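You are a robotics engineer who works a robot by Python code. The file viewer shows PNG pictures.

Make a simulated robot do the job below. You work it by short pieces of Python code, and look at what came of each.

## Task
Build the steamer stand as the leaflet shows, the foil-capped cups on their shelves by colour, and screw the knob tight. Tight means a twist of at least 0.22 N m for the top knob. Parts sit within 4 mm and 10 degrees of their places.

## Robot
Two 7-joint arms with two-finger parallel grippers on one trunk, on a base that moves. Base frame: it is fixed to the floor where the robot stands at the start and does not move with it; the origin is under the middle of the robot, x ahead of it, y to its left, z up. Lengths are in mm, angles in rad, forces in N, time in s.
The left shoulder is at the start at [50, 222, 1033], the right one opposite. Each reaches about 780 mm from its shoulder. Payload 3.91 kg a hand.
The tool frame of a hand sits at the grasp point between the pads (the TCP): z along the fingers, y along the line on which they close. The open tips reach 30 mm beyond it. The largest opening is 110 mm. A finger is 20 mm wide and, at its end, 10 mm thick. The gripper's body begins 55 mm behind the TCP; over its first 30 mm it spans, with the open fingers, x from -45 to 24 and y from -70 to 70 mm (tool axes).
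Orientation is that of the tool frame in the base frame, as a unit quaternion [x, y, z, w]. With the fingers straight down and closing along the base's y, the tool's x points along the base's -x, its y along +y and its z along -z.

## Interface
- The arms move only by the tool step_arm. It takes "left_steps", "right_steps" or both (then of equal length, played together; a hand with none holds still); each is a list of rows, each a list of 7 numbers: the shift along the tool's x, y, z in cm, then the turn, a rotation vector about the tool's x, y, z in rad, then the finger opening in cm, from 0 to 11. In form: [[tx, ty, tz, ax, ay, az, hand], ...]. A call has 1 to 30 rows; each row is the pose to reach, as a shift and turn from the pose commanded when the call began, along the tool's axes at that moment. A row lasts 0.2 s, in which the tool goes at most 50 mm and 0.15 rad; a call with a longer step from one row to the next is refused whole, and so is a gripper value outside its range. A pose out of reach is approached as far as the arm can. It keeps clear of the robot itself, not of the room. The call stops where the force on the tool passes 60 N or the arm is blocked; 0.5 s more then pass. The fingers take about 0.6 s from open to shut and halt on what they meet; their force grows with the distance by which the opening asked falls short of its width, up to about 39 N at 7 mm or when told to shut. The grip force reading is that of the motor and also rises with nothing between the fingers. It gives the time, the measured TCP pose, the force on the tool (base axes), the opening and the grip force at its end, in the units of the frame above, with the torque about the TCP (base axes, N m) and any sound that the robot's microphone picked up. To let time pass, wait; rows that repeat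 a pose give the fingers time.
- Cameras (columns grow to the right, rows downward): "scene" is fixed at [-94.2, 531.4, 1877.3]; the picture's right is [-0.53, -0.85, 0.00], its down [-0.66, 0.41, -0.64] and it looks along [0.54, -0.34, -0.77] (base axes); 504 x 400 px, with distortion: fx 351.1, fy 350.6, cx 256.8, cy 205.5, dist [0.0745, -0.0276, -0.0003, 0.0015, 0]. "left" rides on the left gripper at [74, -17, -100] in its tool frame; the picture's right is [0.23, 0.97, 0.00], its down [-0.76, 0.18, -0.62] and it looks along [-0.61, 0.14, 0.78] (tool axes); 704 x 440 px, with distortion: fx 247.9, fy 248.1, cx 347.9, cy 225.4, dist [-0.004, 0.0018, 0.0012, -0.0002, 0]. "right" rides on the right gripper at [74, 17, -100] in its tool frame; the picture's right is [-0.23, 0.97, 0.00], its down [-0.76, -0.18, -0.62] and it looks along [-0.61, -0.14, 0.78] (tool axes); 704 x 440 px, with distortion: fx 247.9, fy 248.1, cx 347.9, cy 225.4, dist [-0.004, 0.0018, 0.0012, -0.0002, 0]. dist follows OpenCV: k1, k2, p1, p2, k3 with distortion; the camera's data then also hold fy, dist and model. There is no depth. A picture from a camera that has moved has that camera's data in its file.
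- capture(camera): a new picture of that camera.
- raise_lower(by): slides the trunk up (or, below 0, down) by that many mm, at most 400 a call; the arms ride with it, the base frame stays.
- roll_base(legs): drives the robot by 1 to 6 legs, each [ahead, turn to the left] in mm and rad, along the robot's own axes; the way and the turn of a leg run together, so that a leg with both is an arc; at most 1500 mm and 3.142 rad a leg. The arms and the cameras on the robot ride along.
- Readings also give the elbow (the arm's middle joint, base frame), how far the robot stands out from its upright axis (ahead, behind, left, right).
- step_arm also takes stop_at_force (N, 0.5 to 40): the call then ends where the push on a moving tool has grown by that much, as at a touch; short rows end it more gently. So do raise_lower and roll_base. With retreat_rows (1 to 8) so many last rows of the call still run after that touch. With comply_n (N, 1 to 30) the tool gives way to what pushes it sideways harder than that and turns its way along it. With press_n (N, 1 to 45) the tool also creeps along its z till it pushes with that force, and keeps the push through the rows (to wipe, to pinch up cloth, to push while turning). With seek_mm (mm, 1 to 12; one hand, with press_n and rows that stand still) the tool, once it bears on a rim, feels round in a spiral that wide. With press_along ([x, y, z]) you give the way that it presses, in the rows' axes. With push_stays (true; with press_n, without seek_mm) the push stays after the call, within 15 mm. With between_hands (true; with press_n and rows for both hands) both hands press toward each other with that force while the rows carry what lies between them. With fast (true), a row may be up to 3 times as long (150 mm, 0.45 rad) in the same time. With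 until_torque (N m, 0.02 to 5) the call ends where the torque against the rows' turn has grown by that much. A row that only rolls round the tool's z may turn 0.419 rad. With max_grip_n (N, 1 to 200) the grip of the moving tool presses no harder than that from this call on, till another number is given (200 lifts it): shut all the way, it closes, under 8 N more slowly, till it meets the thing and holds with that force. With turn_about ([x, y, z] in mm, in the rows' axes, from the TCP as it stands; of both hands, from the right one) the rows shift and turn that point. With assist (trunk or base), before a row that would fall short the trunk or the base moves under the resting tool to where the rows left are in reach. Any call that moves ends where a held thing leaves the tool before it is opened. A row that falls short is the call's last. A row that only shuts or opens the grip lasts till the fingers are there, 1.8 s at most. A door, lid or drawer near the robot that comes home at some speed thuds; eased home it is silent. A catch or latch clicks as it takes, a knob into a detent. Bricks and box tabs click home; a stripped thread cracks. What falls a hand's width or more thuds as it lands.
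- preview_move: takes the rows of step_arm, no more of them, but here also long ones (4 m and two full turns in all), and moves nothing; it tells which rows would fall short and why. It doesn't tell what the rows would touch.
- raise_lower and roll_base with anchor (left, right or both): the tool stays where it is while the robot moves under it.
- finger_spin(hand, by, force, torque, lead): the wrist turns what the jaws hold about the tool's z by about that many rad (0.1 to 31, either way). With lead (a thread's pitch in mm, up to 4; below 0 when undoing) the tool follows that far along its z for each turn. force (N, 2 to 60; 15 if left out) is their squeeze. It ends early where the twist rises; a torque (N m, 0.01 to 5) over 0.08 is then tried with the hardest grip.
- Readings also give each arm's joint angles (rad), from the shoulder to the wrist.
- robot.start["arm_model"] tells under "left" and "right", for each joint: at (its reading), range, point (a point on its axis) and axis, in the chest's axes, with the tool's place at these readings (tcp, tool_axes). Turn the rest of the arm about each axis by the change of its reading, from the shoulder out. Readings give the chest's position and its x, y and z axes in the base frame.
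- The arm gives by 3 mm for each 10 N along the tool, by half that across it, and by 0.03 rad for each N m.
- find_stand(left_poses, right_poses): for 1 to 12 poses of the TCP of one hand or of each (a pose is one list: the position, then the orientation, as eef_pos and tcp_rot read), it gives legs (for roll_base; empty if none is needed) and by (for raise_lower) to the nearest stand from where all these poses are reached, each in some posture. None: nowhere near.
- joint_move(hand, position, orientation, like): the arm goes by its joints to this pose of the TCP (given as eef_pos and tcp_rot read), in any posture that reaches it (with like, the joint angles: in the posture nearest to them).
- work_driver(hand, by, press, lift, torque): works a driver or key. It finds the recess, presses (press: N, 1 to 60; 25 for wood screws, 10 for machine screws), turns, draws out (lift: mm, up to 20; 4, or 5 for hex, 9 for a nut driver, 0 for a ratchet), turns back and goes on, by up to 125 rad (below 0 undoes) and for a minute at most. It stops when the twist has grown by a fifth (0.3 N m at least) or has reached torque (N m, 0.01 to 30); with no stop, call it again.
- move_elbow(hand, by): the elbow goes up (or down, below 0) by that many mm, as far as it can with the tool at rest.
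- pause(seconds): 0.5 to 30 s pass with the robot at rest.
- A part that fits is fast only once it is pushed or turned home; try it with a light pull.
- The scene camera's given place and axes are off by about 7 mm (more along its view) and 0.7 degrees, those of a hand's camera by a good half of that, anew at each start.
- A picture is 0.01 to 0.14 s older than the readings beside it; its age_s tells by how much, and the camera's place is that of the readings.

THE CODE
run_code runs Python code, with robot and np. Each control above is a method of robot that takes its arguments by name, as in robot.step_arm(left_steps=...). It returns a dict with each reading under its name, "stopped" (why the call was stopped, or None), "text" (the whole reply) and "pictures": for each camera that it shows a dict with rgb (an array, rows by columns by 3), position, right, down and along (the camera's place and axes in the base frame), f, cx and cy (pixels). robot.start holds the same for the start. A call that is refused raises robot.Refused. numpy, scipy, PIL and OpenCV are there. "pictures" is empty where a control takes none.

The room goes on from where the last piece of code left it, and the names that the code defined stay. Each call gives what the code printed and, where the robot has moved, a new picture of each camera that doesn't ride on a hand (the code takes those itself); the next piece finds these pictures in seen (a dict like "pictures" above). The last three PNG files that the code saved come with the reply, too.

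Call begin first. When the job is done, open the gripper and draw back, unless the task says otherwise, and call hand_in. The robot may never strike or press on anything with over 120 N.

Request:
begin()

```text
The code runs in /workdir/runs/start0.
time_s: 0.0
left_eef_pos: [229.5, 332.2, 1051.3]
left_tcp_rot: [0.0, 1.0, 0.0, 0.001]
left_contact_force: [0.5, 0.5, -0.4]
left_wrist_torque: [0.0, 0.0, 0.01]
left_finger_gap: 109.9
left_grasp_force: 0.1
left_joint angles: [0.49, 1.944, 0.201, 2.224, -0.841, 1.876, -2.429]
left_elbow: [15.7, 499.3, 1141.2]
right_eef_pos: [277.8, 24.9, 1026.0]
right_tcp_rot: [0.0, 1.0, -0.001, 0.0]
right_contact_force: [0.2, -0.5, 0.4]
right_wrist_torque: [-0.01, 0.02, -0.02]
right_finger_gap: 110.2
right_grasp_force: 0.1
right_joint angles: [1.782, 0.099, -1.126, 1.857, -1.215, 1.943, -1.269]
right_elbow: [334.7, -232.4, 1103.9]
trunk travel left (down, up): [-275.0, 207.0]
robot x, y, heading: [-0.8, 2.3, -0.001]
stands out: [402.0, 293.0, 571.0, 298.0]
chest position: [-1.0, -0.4, 1033.3]
chest axes: [[1.0, 0.0, 0.0], [0.0, 1.0, 0.0], [0.0, 0.0, 1.0]]
at 0 s; pictures: scene
```

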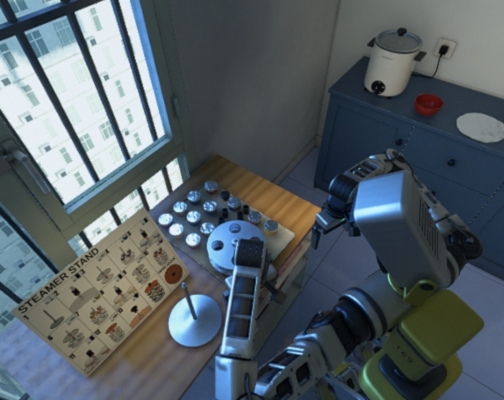

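```python
from PIL import Image
import json
print(robot.start.keys())
print(robot.start['text'])
print(robot.start['arm_model'])
def save(p,name,scale=2):
    im=Image.fromarray(p['rgb'])
    im=im.resize((im.width*scale,im.height*scale),Image.LANCZOS)
    im.save(name)
for c in ['scene','left','right']:
    r=robot.capture(camera=c)
    p=r['pictures'][c]
    print({k:v for k,v in p.items() if k!='rgb'})
    save(p,c+'.png',3 if c=='scene' else 2)
```

```text
dict_keys(['stopped', 'text', 'time_s', 'left_eef_pos', 'left_tcp_rot', 'left_contact_force', 'left_wrist_torque', 'left_finger_gap', 'left_grasp_force', 'left_joint angles', 'left_elbow', 'right_eef_pos', 'right_tcp_rot', 'right_contact_force', 'right_wrist_torque', 'right_finger_gap', 'right_grasp_force', 'right_joint angles', 'right_elbow', 'trunk travel left (down, up)', 'robot x, y, heading', 'stands out', 'chest position', 'chest axes', 'pictures', 'arm_model'])
time_s: 0.0
left_eef_pos: [229.5, 332.2, 1051.3]
left_tcp_rot: [0.0, 1.0, 0.0, 0.001]
left_contact_force: [0.5, 0.5, -0.4]
left_wrist_torque: [0.0, 0.0, 0.01]
left_finger_gap: 109.9
left_grasp_force: 0.1
left_joint angles: [0.49, 1.944, 0.201, 2.224, -0.841, 1.876, -2.429]
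left_elbow: [15.7, 499.3, 1141.2]
right_eef_pos: [277.8, 24.9, 1026.0]
right_tcp_rot: [0.0, 1.0, -0.001, 0.0]
right_contact_force: [0.2, -0.5, 0.4]
right_wrist_torque: [-0.01, 0.02, -0.02]
right_finger_gap: 110.2
right_grasp_force: 0.1
right_joint angles: [1.782, 0.099, -1.126, 1.857, -1.215, 1.943, -1.269]
right_elbow: [334.7, -232.4, 1103.9]
trunk travel left (down, up): [-275.0, 207.0]
robot x, y, heading: [-0.8, 2.3, -0.001]
stands out: [402.0, 293.0, 571.0, 298.0]
chest position: [-1.0, -0.4, 1033.3]
chest axes: [[1.0, 0.0, 0.0], [0.0, 1.0, 0.0], [0.0, 0.0, 1.0]]
{'left': {'at': [0.48974, 1.94499, 0.20106, 2.22285, -0.8416, 1.87588, -2.42915], 'range': [[-1.15192, 2.96706], [-0.40143, 2.56563], [-2.56563, 2.56563], [0.03491, 2.51327], [-2.86234, 2.86234], [-2.00713, 2.00713], [-3.00197, 3.00197]], 'point': [[50.0, 157.8, 0.0], [50.0, 222.2, 0.0], [34.7, 305.3, 28.8], [14.4, 497.8, 108.5], [87.6, 454.3, 148.9], [229.1, 332.3, 207.9], [229.1, 332.3, 152.9]], 'axis': [[0.0, -1.0, 0.0], [0.8825, 0.0, 0.4703], [0.1719, -0.9308, -0.3226], [0.6052, 0.3581, -0.711], [-0.7221, 0.6229, -0.3009], [0.6531, 0.7573, 0.0002], [-0.0005, 0.0002, 1.0]], 'slides': [False, False, False, False, False, False, False], 'tcp': [229.2, 332.3, 17.9], 'tool_axes': [[-1.0, -0.0007, -0.0005], [-0.0007, 1.0, -0.0002], [0.0005, -0.0002, -1.0]]}, 'right': {'at': [1.78233, 0.09966, -1.12486, 1.85703, -1.2144, 1.94273, -1.26833], 'range': [[-1.15192, 2.96706], [-0.40143, 2.56563], [-2.56563, 2.56563], [0.03491, 2.51327], [-2.86234, 2.86234], [-2.00713, 2.00713], [-3.00197, 3.00197]], 'point': [[50.0, -157.8, 0.0], [50.0, -222.2, 0.0], [136.9, -231.1, 18.7], [339.5, -233.9, 71.0], [332.6, -148.8, 111.0], [278.2, 25.4, 182.2], [278.2, 25.4, 127.2]], 'axis': [[0.0, -1.0, 0.0], [0.21, 0.0, -0.9777], [0.9728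, -0.0996, 0.209], [-0.2315, -0.4291, 0.8731], [-0.2773, 0.8893, 0.3635], [-0.9546, -0.2978, 0.0002], [-0.0002, 0.0001, -1.0]], 'slides': [False, False, False, False, False, False, False], 'tcp': [278.2, 25.4, -7.8], 'tool_axes': [[-1.0, 0.0, 0.0002], [0.0, 1.0, 0.0001], [-0.0002, 0.0001, -1.0]]}}
{'position': array([ -94.2,  531.4, 1877.3]), 'right': array([-0.5284, -0.849 ,  0.    ]), 'down': array([-0.6558,  0.4082, -0.6351]), 'along': array([ 0.5392, -0.3356, -0.7724]), 'f': 351.1, 'cx': 256.8, 'cy': 205.5, 'fy': 350.6, 'dist': array([ 0.0745, -0.0276, -0.0003,  0.0015,  0.    ]), 'model': 'radial', 'age_s': 0.053}
{'position': array([ 155. ,  315.4, 1151.4]), 'right': array([-0.2267,  0.974 , -0.0012]), 'down': array([0.7623, 0.1783, 0.6222]), 'along': array([ 0.6062,  0.1401, -0.7829]), 'f': 247.9, 'cx': 347.9, 'cy': 225.4, 'fy': 248.1, 'dist': array([-0.004 ,  0.0018,  0.0012, -0.0002,  0.    ]), 'model': 'radial', 'age_s': 0.036}
{'position': array([ 204.8,   42.7, 1126.3]), 'right': array([ 2.278e-01,  9.737e-01, -4.000e-04]), 'down': array([ 0.7613, -0.1778,  0.6235]), 'along': array([ 0.6071, -0.1423, -0.7819]), 'f': 247.9, 'cx': 347.9, 'cy': 225.4, 'fy': 248.1, 'dist': array([-0.004 ,  0.0018,  0.0012, -0.0002,  0.    ]), 'model': 'radial', 'age_s': 0.038}
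at 0 s; pictures: scene.png, left.png, right.png
```

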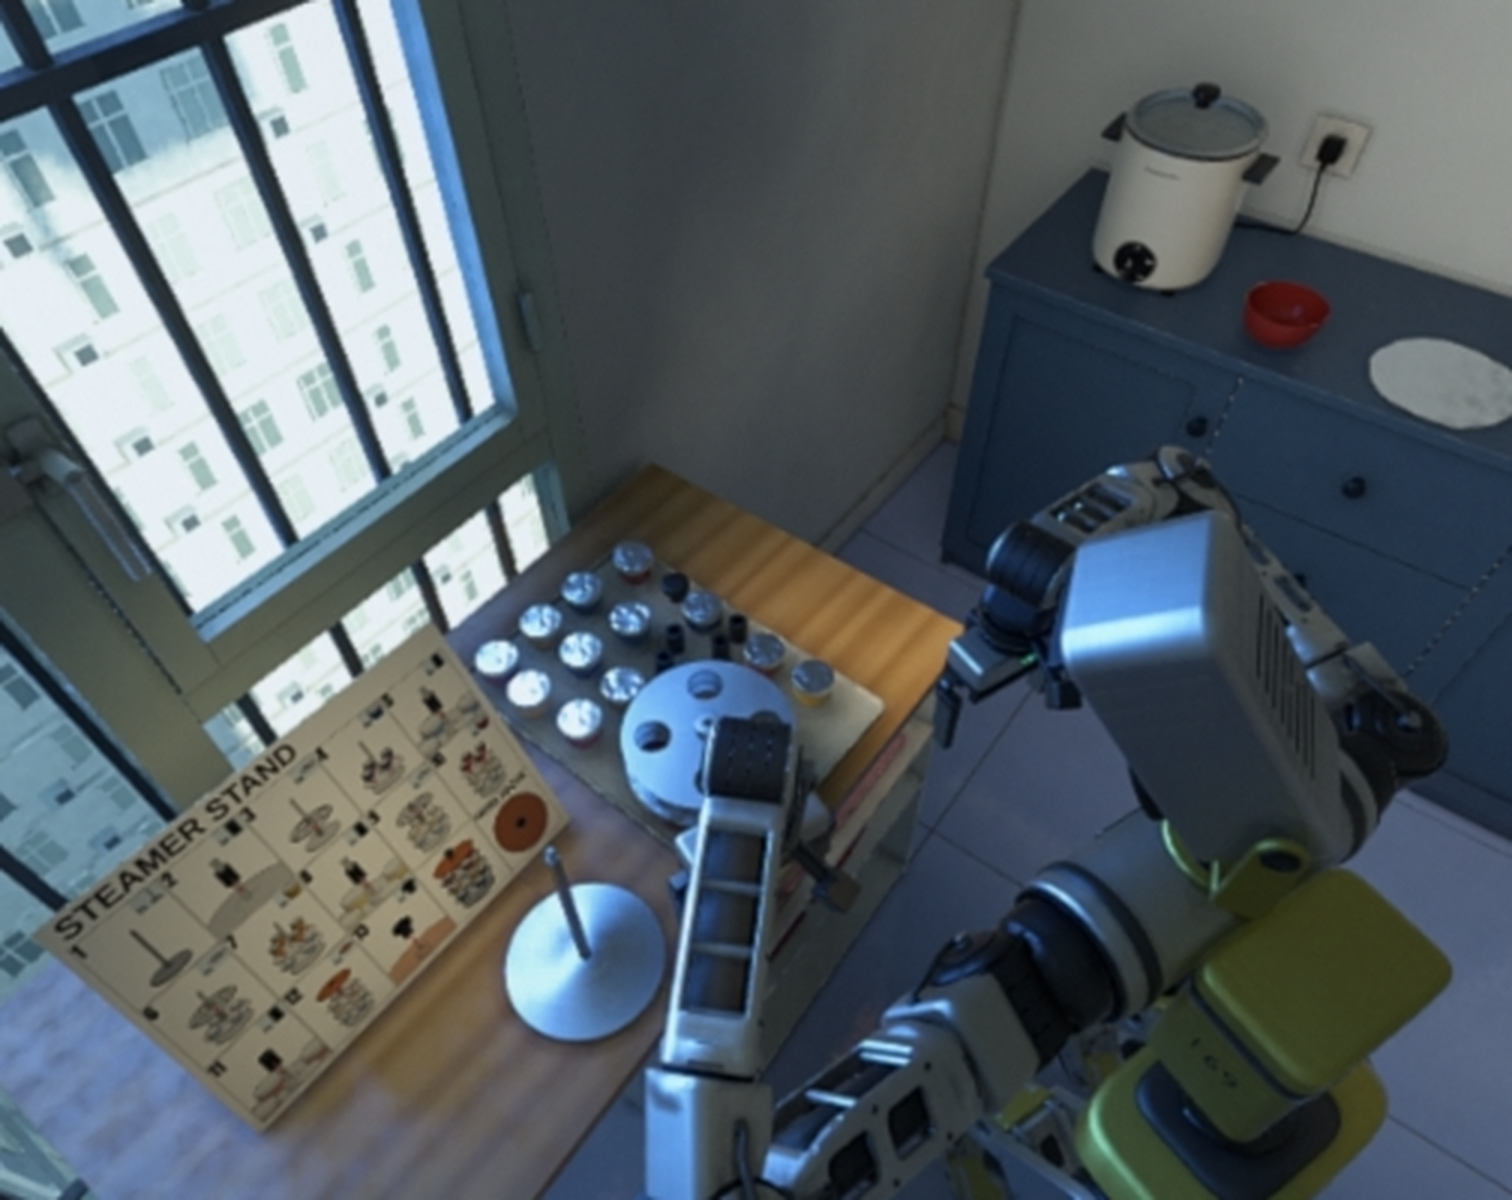

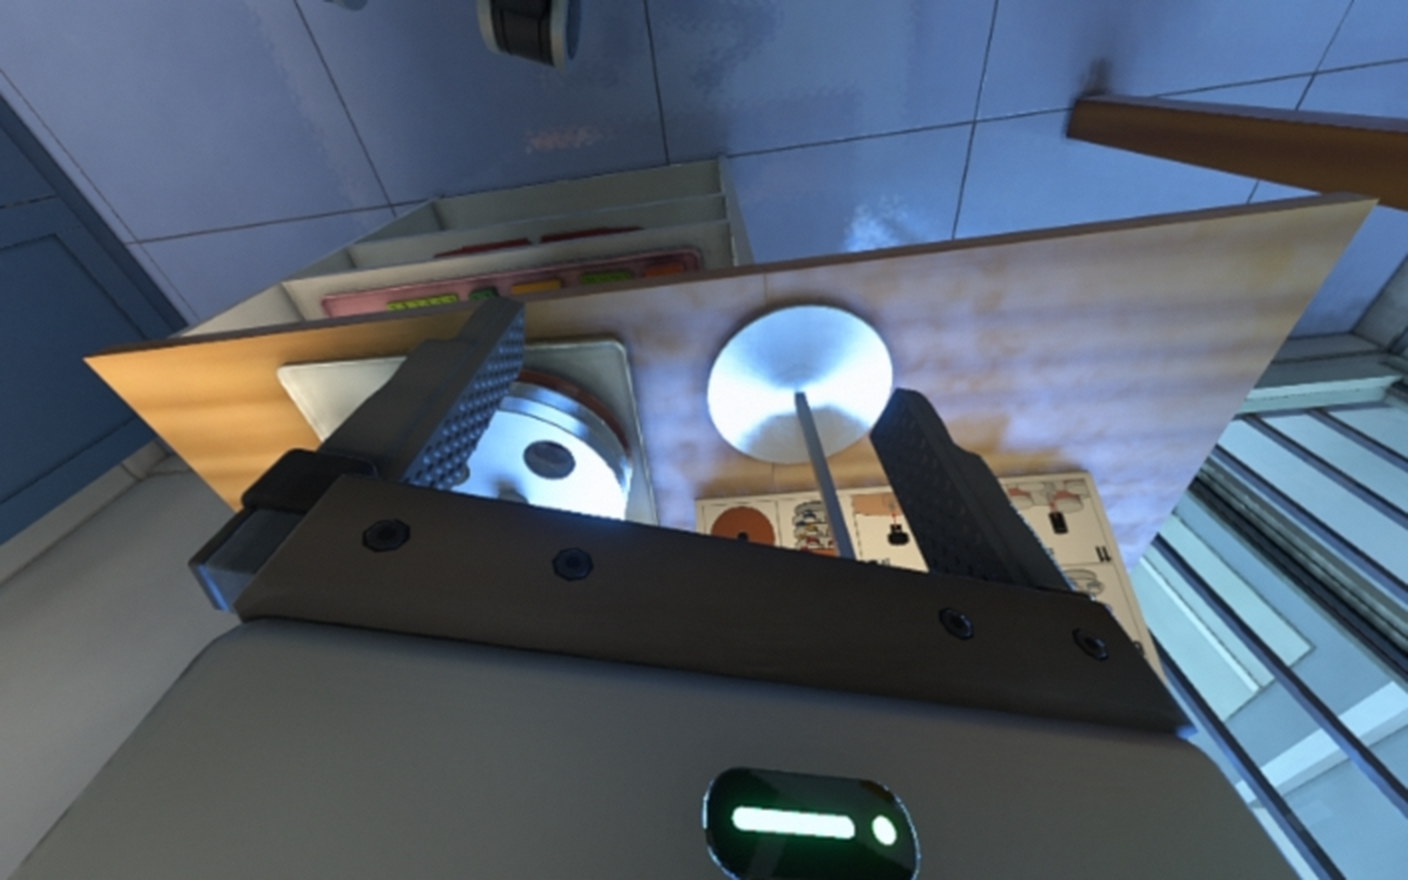

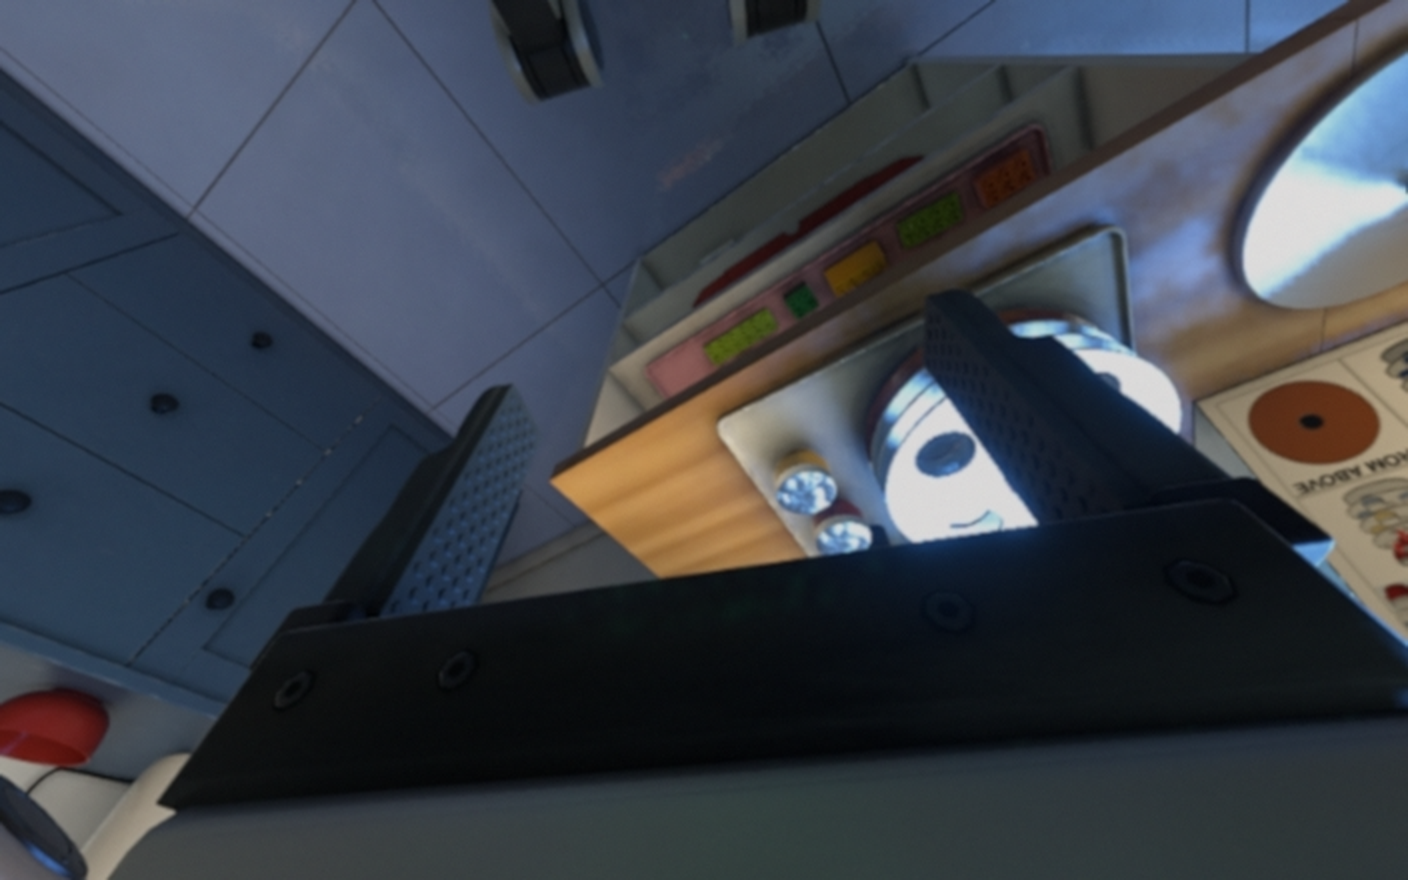

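```python
import cv2
from scipy.spatial.transform import Rotation as Rot, Slerp
np.set_printoptions(precision=2,suppress=True,linewidth=160)
def Kof(p): return np.array([[p['f'],0,p['cx']],[0,p.get('fy',p['f']),p['cy']],[0,0,1.]])
def Rof(p): return np.array([p['right'],p['down'],p['along']]).T
def ray(p,uv):
    n=cv2.undistortPoints(np.array(uv,float).reshape(1,1,2),Kof(p),np.array(p['dist'],float)).ravel()
    d=Rof(p)@np.array([n[0],n[1],1.]); return np.array(p['position'],float),d/np.linalg.norm(d)
def proj(p,X):
    X=np.atleast_2d(np.array(X,float)); Xc=(X-p['position'])@Rof(p)
    return cv2.projectPoints(Xc,np.zeros(3),np.zeros(3),Kof(p),np.array(p['dist'],float))[0].reshape(-1,2)
def onz(p,uv,z):
    o,d=ray(p,uv); return o+d*(z-o[2])/d[2]
def tri(obs):
    A=np.zeros((3,3));b=np.zeros(3);rs=[]
    for p,uv in obs:
        o,d=ray(p,uv);M=np.eye(3)-np.outer(d,d);A+=M;b+=M@o;rs.append((o,M))
    X=np.linalg.solve(A,b)
    return X,[round(float(np.linalg.norm(M@(X-o))),1) for o,M in rs]
P={}
ST={}
def upd(r):
    for k,v in r.items():
        if k!='pictures': ST[k]=v
    return r
upd(robot.start)
def cap(c,name=None,scale=2,rot=False):
    r=robot.capture(camera=c); p=r['pictures'][c]
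    if name:
        P[name]=p; save(p,name+'.png',scale)
    return p
s0=cap('scene');l0=cap('left');r0=cap('right')
print('corner',tri([(s0,(963/3,628/3)),(l0,(85/2,358/2)),(r0,(553/2,480/2))]))
print('base',tri([(s0,(585/3,958/3)),(l0,(800/2,394/2)),(r0,(1406/2,185/2))]))
print('traycorner',tri([(s0,(884/3,705/3)),(l0,(277/2,370/2)),(r0,(718/2,423/2))]))
print('leaflet corner',tri([(s0,(569/3,824/3)),(l0,(695/2,499/2)),(r0,(1195/2,403/2))]))
print('cup',tri([(s0,(812/3,676/3)),(r0,(806/2,491/2))]))
print(robot.capture(camera='left').keys())
```

```text
corner (array([ 519.33, -186.73,  734.6 ]), [24.7, 20.5, 5.0])
base (array([372.07, 465.87, 772.41]), [8.9, 8.7, 3.6])
traycorner (array([469.6 ,  -1.22, 755.88]), [14.7, 12.6, 4.9])
leaflet corner (array([536.37, 410.32, 757.56]), [7.7, 11.5, 5.6])
cup (array([550.81,  67.82, 782.78]), [6.7, 6.7])
dict_keys(['stopped', 'text', 'taken', 'pictures'])
at 0 s; pictures: none, as the robot has not moved
```

```python
for n,uv in dict(lBL=(265,1130),lBR=(569,824),tabNR=(963,628),tabFR=(650,465),tabN=(540,1198),base=(585,958),trayNR=(884,705),trayNL=(690,860),trayFL=(450,645)).items():
    print(n,onz(s0,np.array(uv)/3,755))
for z in [755,800,850,900,950]:
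    print(z,onz(s0,(35/3,937/3),z),onz(s0,(432/3,622/3),z))
for z in [900,950,1000]:
    print('rod',onz(s0,(551/3,852/3),z))
for z in [790,800]:
  for uv in [(812,676),(765,648),(702,606),(633,556),(581,586),(630,618),(540,620),(581,648),(496,656),(528,686),(579,717),(622,684),(708,722)]:
    print(z,uv,onz(s0,np.array(uv)/3,z))

def pose(h):
    return np.array(ST[h+'_eef_pos'],float),Rot.from_quat(ST[h+'_tcp_rot'])
def brief(r,h=None):
    upd(r)
    for hh in ([h] if h else ['left','right']):
        print(hh,'t',r['time_s'],'pos',r[hh+'_eef_pos'],'q',r[hh+'_tcp_rot'],'F',r[hh+'_contact_force'],'T',r[hh+'_wrist_torque'],'gap',r[hh+'_finger_gap'],'gf',r[hh+'_grasp_force'])
    if r['stopped']: print('STOPPED',r['stopped'])
    known=('time_s','left_','right_','trunk','robot x','stands','chest')
    for l in r['text'].split('\n'):
        if not l.startswith(known): print('  >',l)
r=robot.preview_move(left_steps=[[0,0,-5,0,0,0,11]])
print(r)
```

```text
lBL [401.35 799.03 755.  ]
lBR [545.11 414.09 755.  ]
tabNR [ 533.3  -168.31  755.  ]
tabFR [1048.87   41.39  755.  ]
tabN [204.92 599.5  755.  ]
base [388.81 467.18 755.  ]
trayNR [486.45  -2.33 755.  ]
trayNL [428.78 315.41 755.  ]
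trayFL [874.4  435.18 755.  ]
755 [728.1 953.5 755. ] [925.12 441.27 755.  ]
800 [695.13 936.58 800.  ] [884.25 444.88 800.  ]
850 [658.5  917.77 850.  ] [838.84 448.9  850.  ]
900 [621.86 898.97 900.  ] [793.43 452.92 900.  ]
950 [585.23 880.16 950.  ] [748.02 456.93 950.  ]
rod [443.44 457.81 900.  ]
rod [415.94 461.58 950.  ]
rod [ 388.43  465.34 1000.  ]
790 (812, 676) [553.17  65.94 790.  ]
790 (765, 648) [623.33  93.11 790.  ]
790 (702, 606) [729.1  127.54 790.  ]
790 (633, 556) [859.87 164.39 790.  ]
790 (581, 586) [847.47 250.22 790.  ]
790 (630, 618) [761.58 219.36 790.  ]
790 (540, 620) [821.54 322.24 790.  ]
790 (581, 648) [750.  296.5 790. ]
790 (496, 656) [795.94 394.85 790.  ]
790 (528, 686) [730.04 379.27 790.  ]
790 (579, 717) [653.12 345.07 790.  ]
790 (622, 684) [670.06 277.4  790.  ]
790 (708, 722) [562.24 213.54 790.  ]
800 (812, 676) [547.21  70.22 800.  ]
800 (765, 648) [616.73  97.14 800.  ]
800 (702, 606) [721.53 131.25 800.  ]
800 (633, 556) [851.1  167.77 800.  ]
800 (581, 586) [838.81 252.8  800.  ]
800 (630, 618) [753.71 222.23 800.  ]
800 (540, 620) [813.12 324.16 800.  ]
800 (581, 648) [742.24 298.66 800.  ]
800 (496, 656) [787.75 396.11 800.  ]
800 (528, 686) [722.46 380.67 800.  ]
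800 (579, 717) [646.25 346.79 800.  ]
800 (622, 684) [663.03 279.74 800.  ]
800 (708, 722) [556.21 216.47 800.  ]
{'stopped': None, 'text': 'every row is in reach', 'every row is in reach': '', 'pictures': {}}
at 0 s; pictures: scene
```

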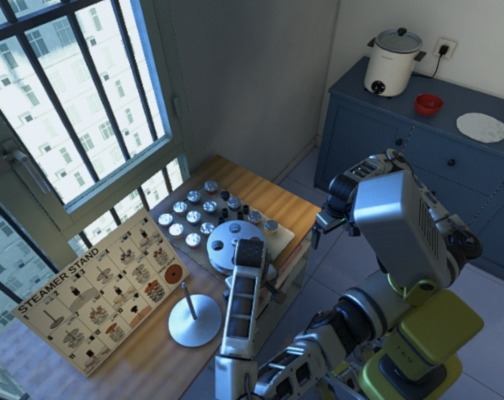

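```python
import time
GAP={'left':11.,'right':11.}
def rows_to(h,pos,R=None,gap=None,step=30,astep=0.12,start=None,hold=0):
    p0,R0=pose(h) if start is None else start
    pos=np.array(pos,float); R=R0 if R is None else R
    d=R0.inv().apply(pos-p0); rv=(R0.inv()*R).as_rotvec()
    n=max(1,int(np.ceil(np.linalg.norm(d)/step)),int(np.ceil(np.linalg.norm(rv)/astep)))
    g=GAP[h] if gap is None else gap
    rows=[[*(d*i/n/10),*(rv*i/n),g] for i in range(1,n+1)]
    rows+= [rows[-1]]*hold
    return [[float(x) for x in r] for r in rows]
def prev(h,pos,R=None):
    rows=rows_to(h,pos,R,step=100,astep=0.3)
    return robot.preview_move(**{h+'_steps':rows})['text']
def move(h,pos,R=None,gap=None,step=30,astep=0.12,hold=0,quiet=False,**kw):
    if R is None: R=pose(h)[1]
    if gap is not None: GAP[h]=gap
    for it in range(6):
        rows=rows_to(h,pos,R,gap,step,astep,hold=hold)
        more=len(rows)>30
        r=robot.step_arm(**{h+'_steps':rows[:30]},**kw); upd(r)
        if r['stopped'] or not more: break
    if not quiet or r['stopped']: brief(r,h)
    return r
def Rtool(z,x):
    z=np.array(z,float);z/=np.linalg.norm(z);x=np.array(x,float);x=x-z*(x@z);x/=np.linalg.norm(x)
    return Rot.from_matrix(np.array([x,np.cross(z,x),z]).T)
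def Rdown(yaw_deg,tilt_deg=0):
    # yaw 0: camera side (tool +x) toward base -x ; tilt>0: fingers lean toward 'forward' (yaw direction)
    a=np.radians(yaw_deg);t=np.radians(tilt_deg)
    f=np.array([np.cos(a),np.sin(a),0])
    return Rtool(f*np.sin(t)+np.array([0,0,-np.cos(t)]),-f*np.cos(t)+np.array([0,0,-np.sin(t)]))
CAM={'left':np.array([74,-17,-100.]),'right':np.array([74,17,-100.])}
brief(robot.raise_lower(by=130))
R=Rdown(23,15)
campos=np.array([440,600,1130.])
tcp=campos-R.apply(CAM['left']);print(tcp)
print(prev('left',tcp,R))
```

```text
left t 2.2 pos [229.0, 332.4, 1179.2] q [0.0, 1.0, 0.0, 0.001] F [0.8, 0.1, 0.6] T [-0.06, 0.02, -0.02] gap 109.9 gf 0.2
right t 2.2 pos [277.8, 24.9, 1155.1] q [0.0, 1.0, -0.001, 0.0] F [0.4, -0.2, 0.2] T [-0.01, 0.0, 0.06] gap 110.2 gf 0.1
[ 522.98  653.69 1052.56]
left hand would fall short: row 5 (row 5: joint 1, 7 at its end (1 is at the shoulder); short by 94.0 mm and 0.087 rad; no clear posture reaches the last pose from here; it does with the base 100.0 mm ahead and 0.0 to the left; it does with the tool turned by [0.471, -0.209, 0.087] rad about the base axes; with assist the robot looks for a place from which the rows are in reach)
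at 2 s; pictures: scene
```

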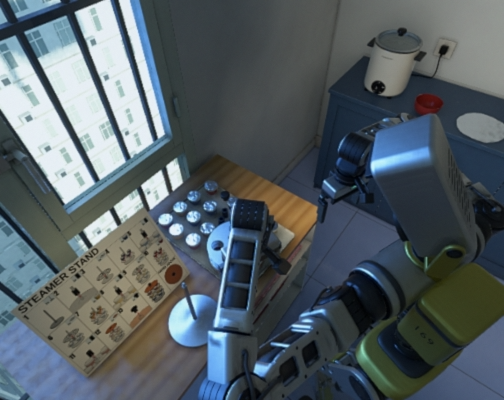

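```python
R=Rdown(0,-30)
print(prev('right',[300,0,1155],R))
move('right',[300,0,1155],R)
p=cap('right','a')
print(ST['stands out'],ST['trunk travel left (down, up)'])
```

```text
every row is in reach
right t 3.5 pos [301.6, 0.4, 1156.6] q [0.001, 0.965, 0.003, -0.261] F [-0.3, -0.5, -0.1] T [0.01, 0.01, 0.0] gap 110.2 gf 0.1
  > right joints allow a turn about the tool's z of: [5.585, -1.571]
[445.0, 293.0, 571.0, 332.0] [-405.0, 77.0]
at 4 s; pictures: scene, a.png
```

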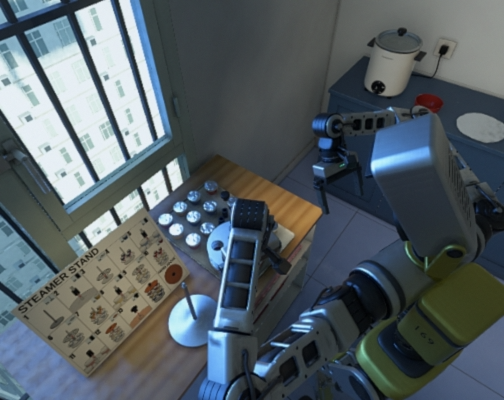

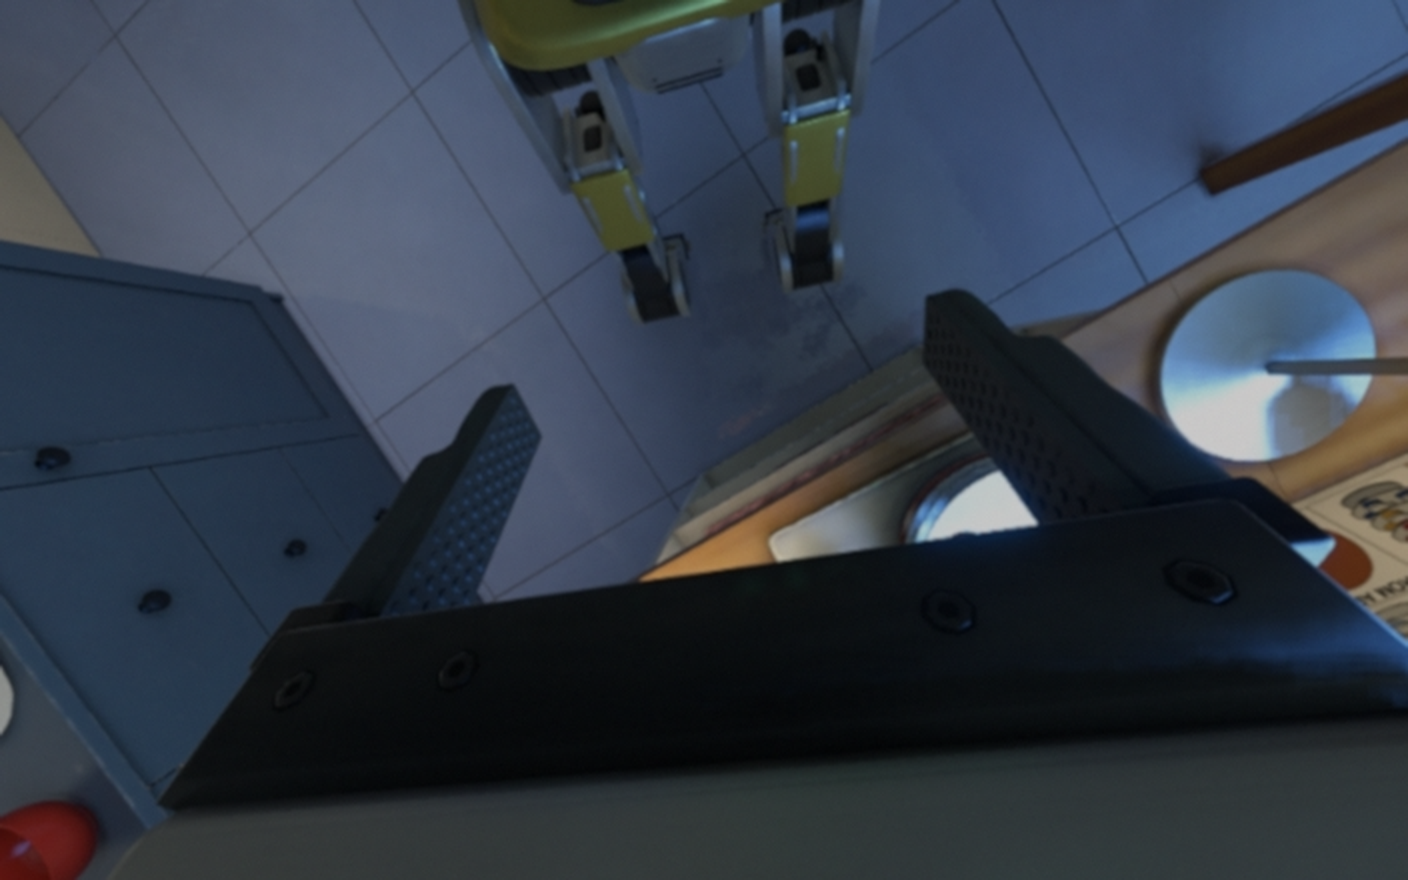

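```python
A=np.radians(23);U=np.array([np.cos(A),np.sin(A),0]);V=np.array([-np.sin(A),np.cos(A),0])
def uv_(X): return np.array([X@U,X@V,X[2]])
for n,uv,z in [('wR',(655,322),60),('wL',(812,290),60),('shelfR',(700,478),0),('shelfmid',(870,372),0),('leg',(1205,185),0),('cab',(280,298),0)]:
    X=onz(p,np.array(uv)/2,z);print(n,X,uv_(X))
X=onz(l0,(722/2,158/2),0);print('shelfL',X,uv_(X))
X=onz(l0,(435/2,198/2),0);print('shelfR',X,uv_(X))
for uv in [(85,358),(1378,202),(765,273)]:
    X=onz(l0,np.array(uv)/2,755);print('edge',X,uv_(X))
print(tri([(l0,(800/2,394/2)),(r0,(1406/2,185/2)),(p,(1268/2,368/2))]))
print(tri([(l0,(277/2,370/2)),(r0,(718/2,423/2)),(p,(768/2,538/2))]))
def PQ(pos,R): return [float(x) for x in (*pos,*R.as_quat())]
print(robot.find_stand(right_poses=[PQ([860,165,790],Rdown(23))])['text'])
print(robot.find_stand(left_poses=[PQ([796,395,790],Rdown(23)),PQ([385,465,1060],Rdown(23))])['text'])
```

```text
wR [ 119.85 -189.53   60.  ] [  36.27 -221.3    60.  ]
wL [126.33 188.97  60.  ] [190.13 124.59  60.  ]
shelfR [ 529.82 -165.96    0.  ] [ 422.85 -359.79    0.  ]
shelfmid [341.7  302.92   0.  ] [432.9  145.33   0.  ]
leg [  79.51 1064.38    0.  ] [489.07 948.7    0.  ]
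cab [ -172.74 -1213.54     0.  ] [ -633.18 -1049.57     0.  ]
shelfL [297.85 401.61   0.  ] [431.09 253.31   0.  ]
shelfR [ 506.37 -170.78    0.  ] [ 399.39 -355.06    0.  ]
edge [ 481.97 -167.53  755.  ] [ 378.19 -342.53  755.  ]
edge [122.01 818.08 755.  ] [431.96 705.37 755.  ]
edge [273.48 399.   755.  ] [407.64 260.42 755.  ]
(array([367.99, 462.13, 777.74]), [7.0, 1.0, 6.7])
(array([459.41,   1.08, 761.12]), [6.5, 2.8, 4.2])
legs: [[0.0, -0.785], [212.1, 0.0], [0.0, 2.356]]
by: -200.0
legs: None
by: None
at 4 s; pictures: scene
```

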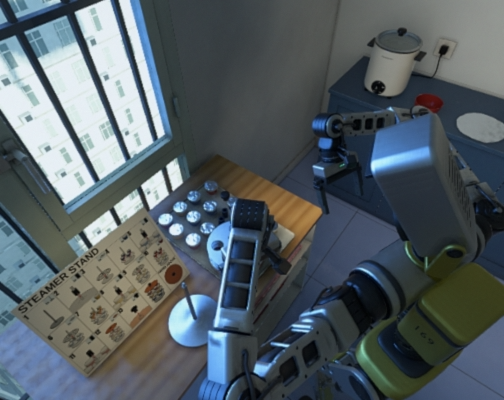

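```python
A=np.radians(21);U=np.array([np.cos(A),np.sin(A),0]);V=np.array([-np.sin(A),np.cos(A),0])
def W(u,v,z): return U*u+V*v+np.array([0,0,z])
move('right',[280,-100,1155],Rdown(0))
brief(robot.roll_base(legs=[[0,-1.204],[-215,0],[0,1.571],[120,0]]))
print(ST['robot x, y, heading'],ST['stands out'],ST['chest position'])
```

```text
right t 5.0 pos [277.9, -100.4, 1152.9] q [-0.001, 1.0, 0.001, 0.003] F [0.2, 0.6, 1.3] T [0.04, -0.02, -0.02] gap 110.2 gf 0.1
  > right joints allow a turn about the tool's z of: [5.061, -1.571]
left t 14.4 pos [129.1, 631.1, 1180.7] q [-0.178, 0.984, 0.0, 0.0] F [-0.6, -0.5, 0.7] T [0.02, -0.02, 0.02] gap 109.9 gf 0.1
right t 14.4 pos [325.1, 241.4, 1152.5] q [-0.18, 0.984, -0.001, 0.0] F [-0.9, 0.2, 0.9] T [-0.02, 0.06, -0.02] gap 110.2 gf 0.0
[32.5, 237.6, 0.361] [348.0, 293.0, 570.0, 445.0] [30.2, 239.7, 1161.4]
at 14 s; pictures: scene
```

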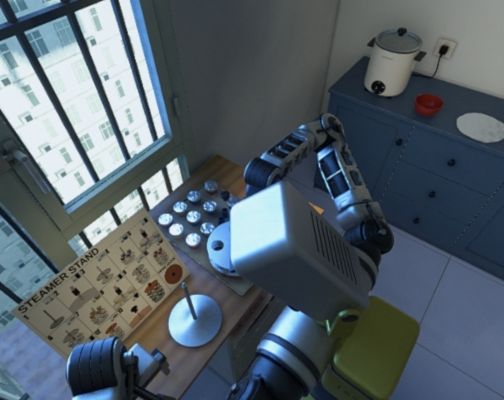

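```python
def look(h,campos,R,name,rot=True,scale=2,**kw):
    tcp=np.array(campos)-R.apply(CAM[h])
    t=prev(h,tcp,R)
    print(uv_(tcp),t)
    if 'every row' not in t: return None
    move(h,tcp,R,**kw)
    return shot(h,name,scale)
def shot(h,name,scale=2):
    p=cap(h);P[name]=p
    Image.fromarray(p['rgb']).resize((704*scale,440*scale),Image.LANCZOS).save(name+'.png')
    return p
def crop(p,box,name,scale=4,rot=0,gamma=1.0):
    a=p['rgb'][box[1]:box[3],box[0]:box[2]]
    if gamma!=1: a=(255*(a/255.)**gamma).astype(np.uint8)
    im=Image.fromarray(a);im=im.resize((im.width*scale,im.height*scale),Image.LANCZOS)
    if rot: im=im.rotate(rot,expand=True)
    im.save(name+'.png')
p=look('left',W(600,430,1120),Rdown(21,18),'l1')
```

```text
[ 701.28  447.   1047.76] every row is in reach
left t 17.8 pos [492.2, 668.0, 1048.0] q [-0.177, 0.972, 0.031, 0.153] F [0.1, 0.3, -1.2] T [0.0, 0.01, 0.01] gap 109.9 gf 0.1
  > left joints allow a turn about the tool's z of: [0.524, -5.411]
at 18 s; pictures: scene, l1.png
```

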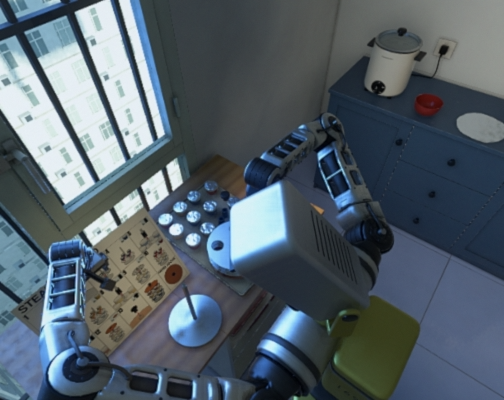

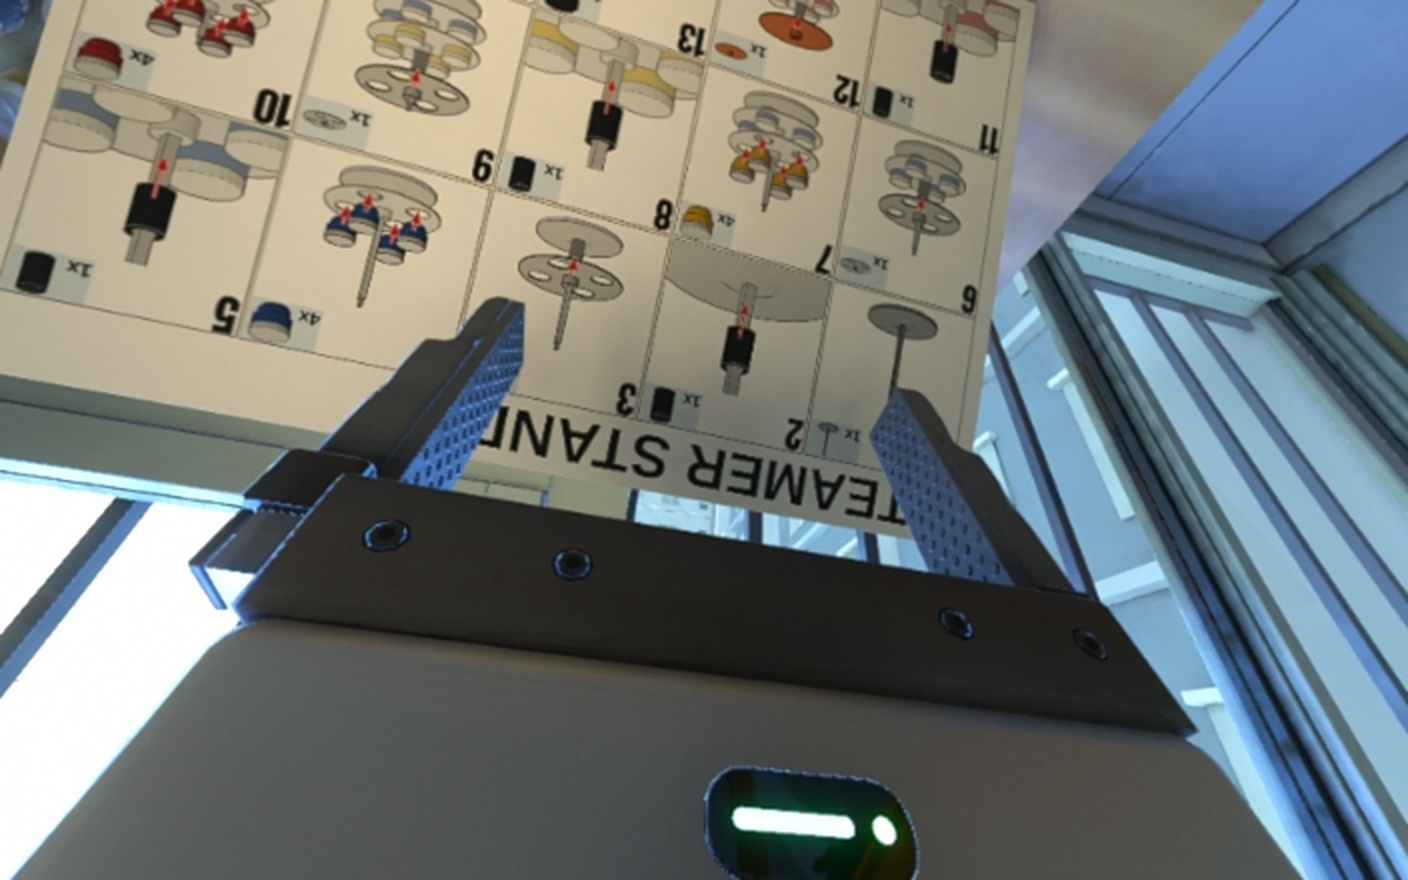

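```python
crop(P['l1'],(0,0,540,280),'c1',3,180)
p=look('left',W(600,430,1120),Rdown(21,-3),'l2')
crop(p,(0,0,704,300),'c2',3,180)
```

```text
[ 668.66  447.   1016.26] left hand would fall short: row 2 (row 2: joint 1, 2 at its end (1 is at the shoulder); short by 18.0 mm and 0.157 rad; another posture of the arm reaches the last pose; with assist the robot looks for a place from which the rows are in reach)
Traceback (most recent call last):
  File "code9", line 4, in <module>
    crop(p,(0,0,704,300),'c2',3,180)
    ~~~~^^^^^^^^^^^^^^^^^^^^^^^^^^^^
  File "code8", line 14, in crop
    a=p['rgb'][box[1]:box[3],box[0]:box[2]]
      ~^^^^^^^
TypeError: 'NoneType' object is not subscriptable
at 18 s; pictures: scene, c1.png
```

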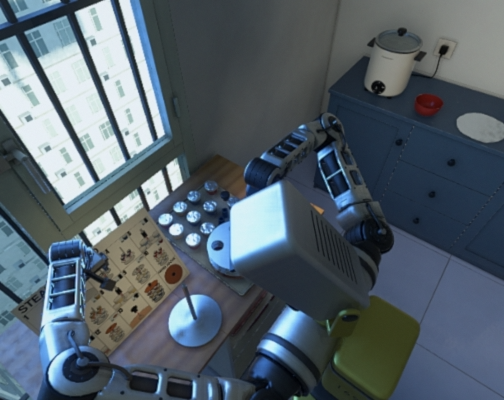

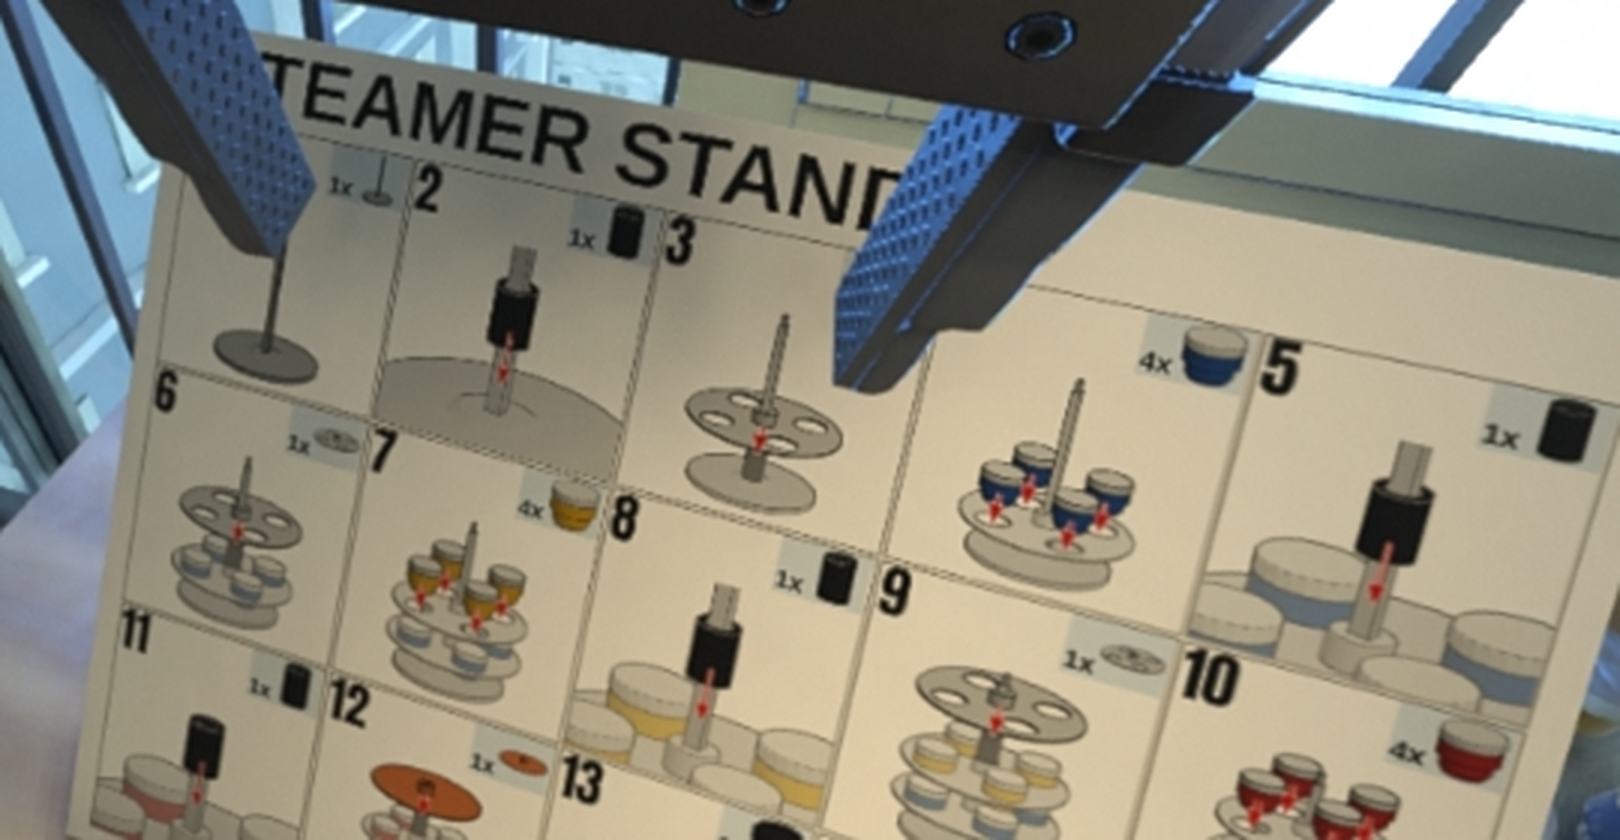

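```python
print(ST['left_joint angles'],ST['left_elbow'],ST['chest position'])
print('leaflet top pts')
print(uv_(tri([(s0,(432/3,622/3)),(P['l1'],(-25/2,372/2))])[0]))
p=look('left',W(510,450,1090),Rdown(21,15),'l2')
if p: crop(p,(0,0,704,300),'c2',3,180)
```

```text
[-1.014, 2.566, 0.855, 1.363, -1.215, 1.07, -2.517] [158.7, 683.1, 1289.0] [30.6, 240.1, 1162.4]
leaflet top pts
[ 805.06  180.89 1009.62]
[ 607.36  467.   1012.56] every row is in reach
left t 19.1 pos [401.5, 652.1, 1012.0] q [-0.185, 0.974, 0.022, 0.131] F [-0.1, 0.1, 1.1] T [-0.04, 0.04, -0.01] gap 109.9 gf 0.0
  > left joints allow a turn about the tool's z of: [0.698, -5.411]
at 19 s; pictures: scene, l2.png
```

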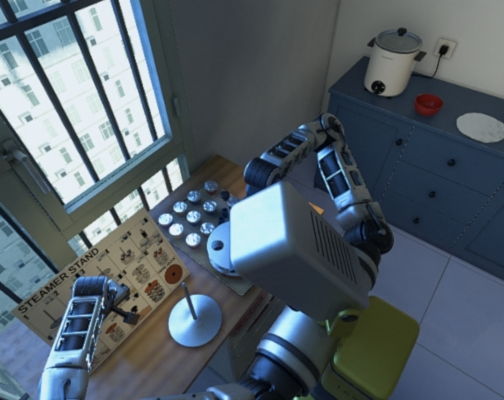

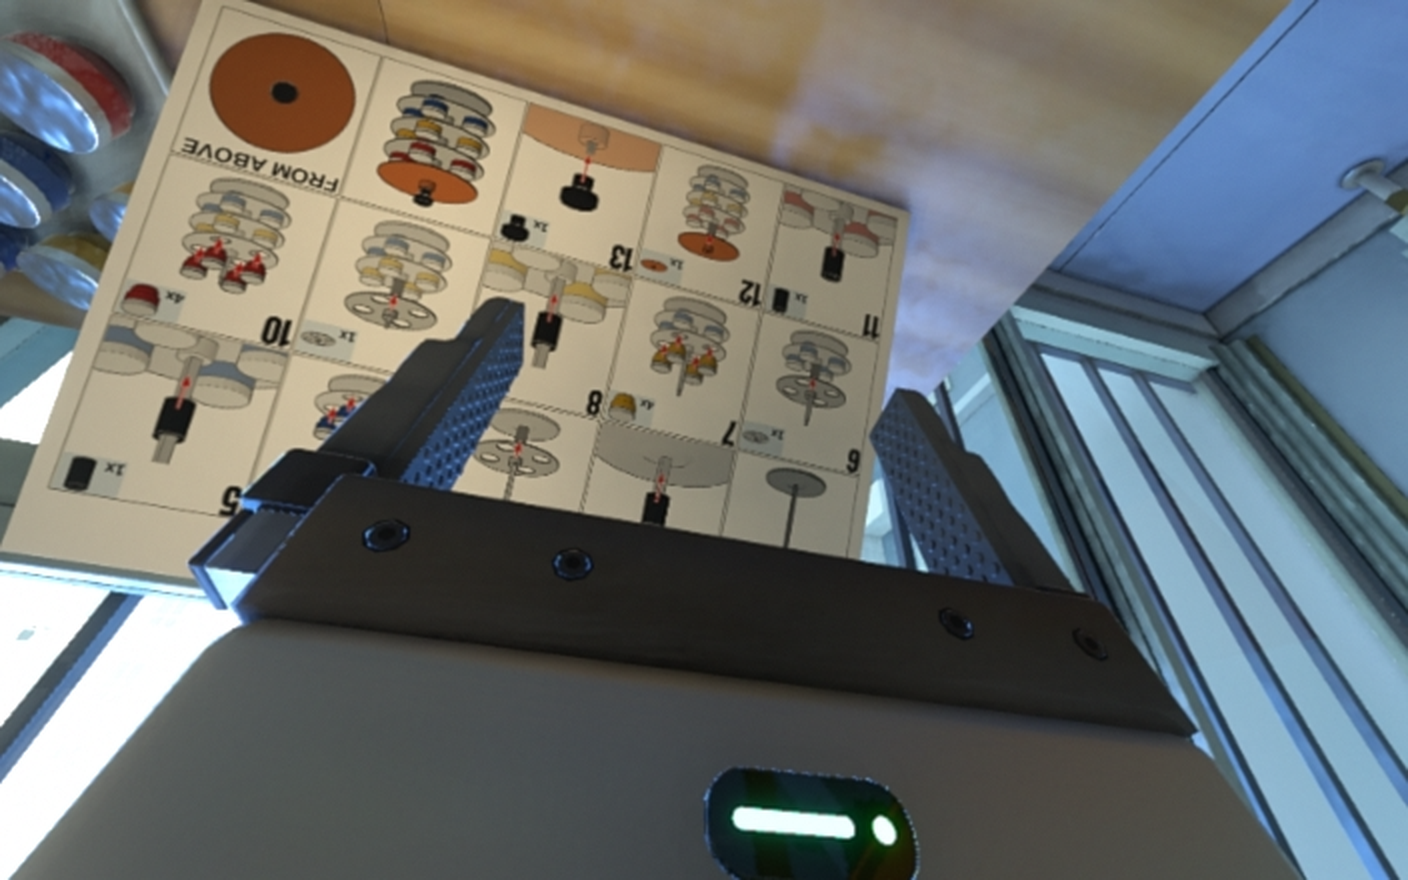

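```python
crop(P['l2'],(70,0,350,170),'c1',6,193)
crop(P['l1'],(0,0,280,180),'c2',6,193)
crop(P['l1'],(240,0,520,230),'c3',6,193)
print(uv_(tri([(P['l2'],(908/2,211/2)),(s0,(265/3,1130/3))])[0]))
print(uv_(tri([(P['l2'],(586/2,401/2)),(P['l1'],(611/2,30/2))])[0]))
```

```text
[648.57 600.01 766.71]
[643.91 421.21 977.58]
at 19 s; pictures: c1.png, c2.png, c3.png
```

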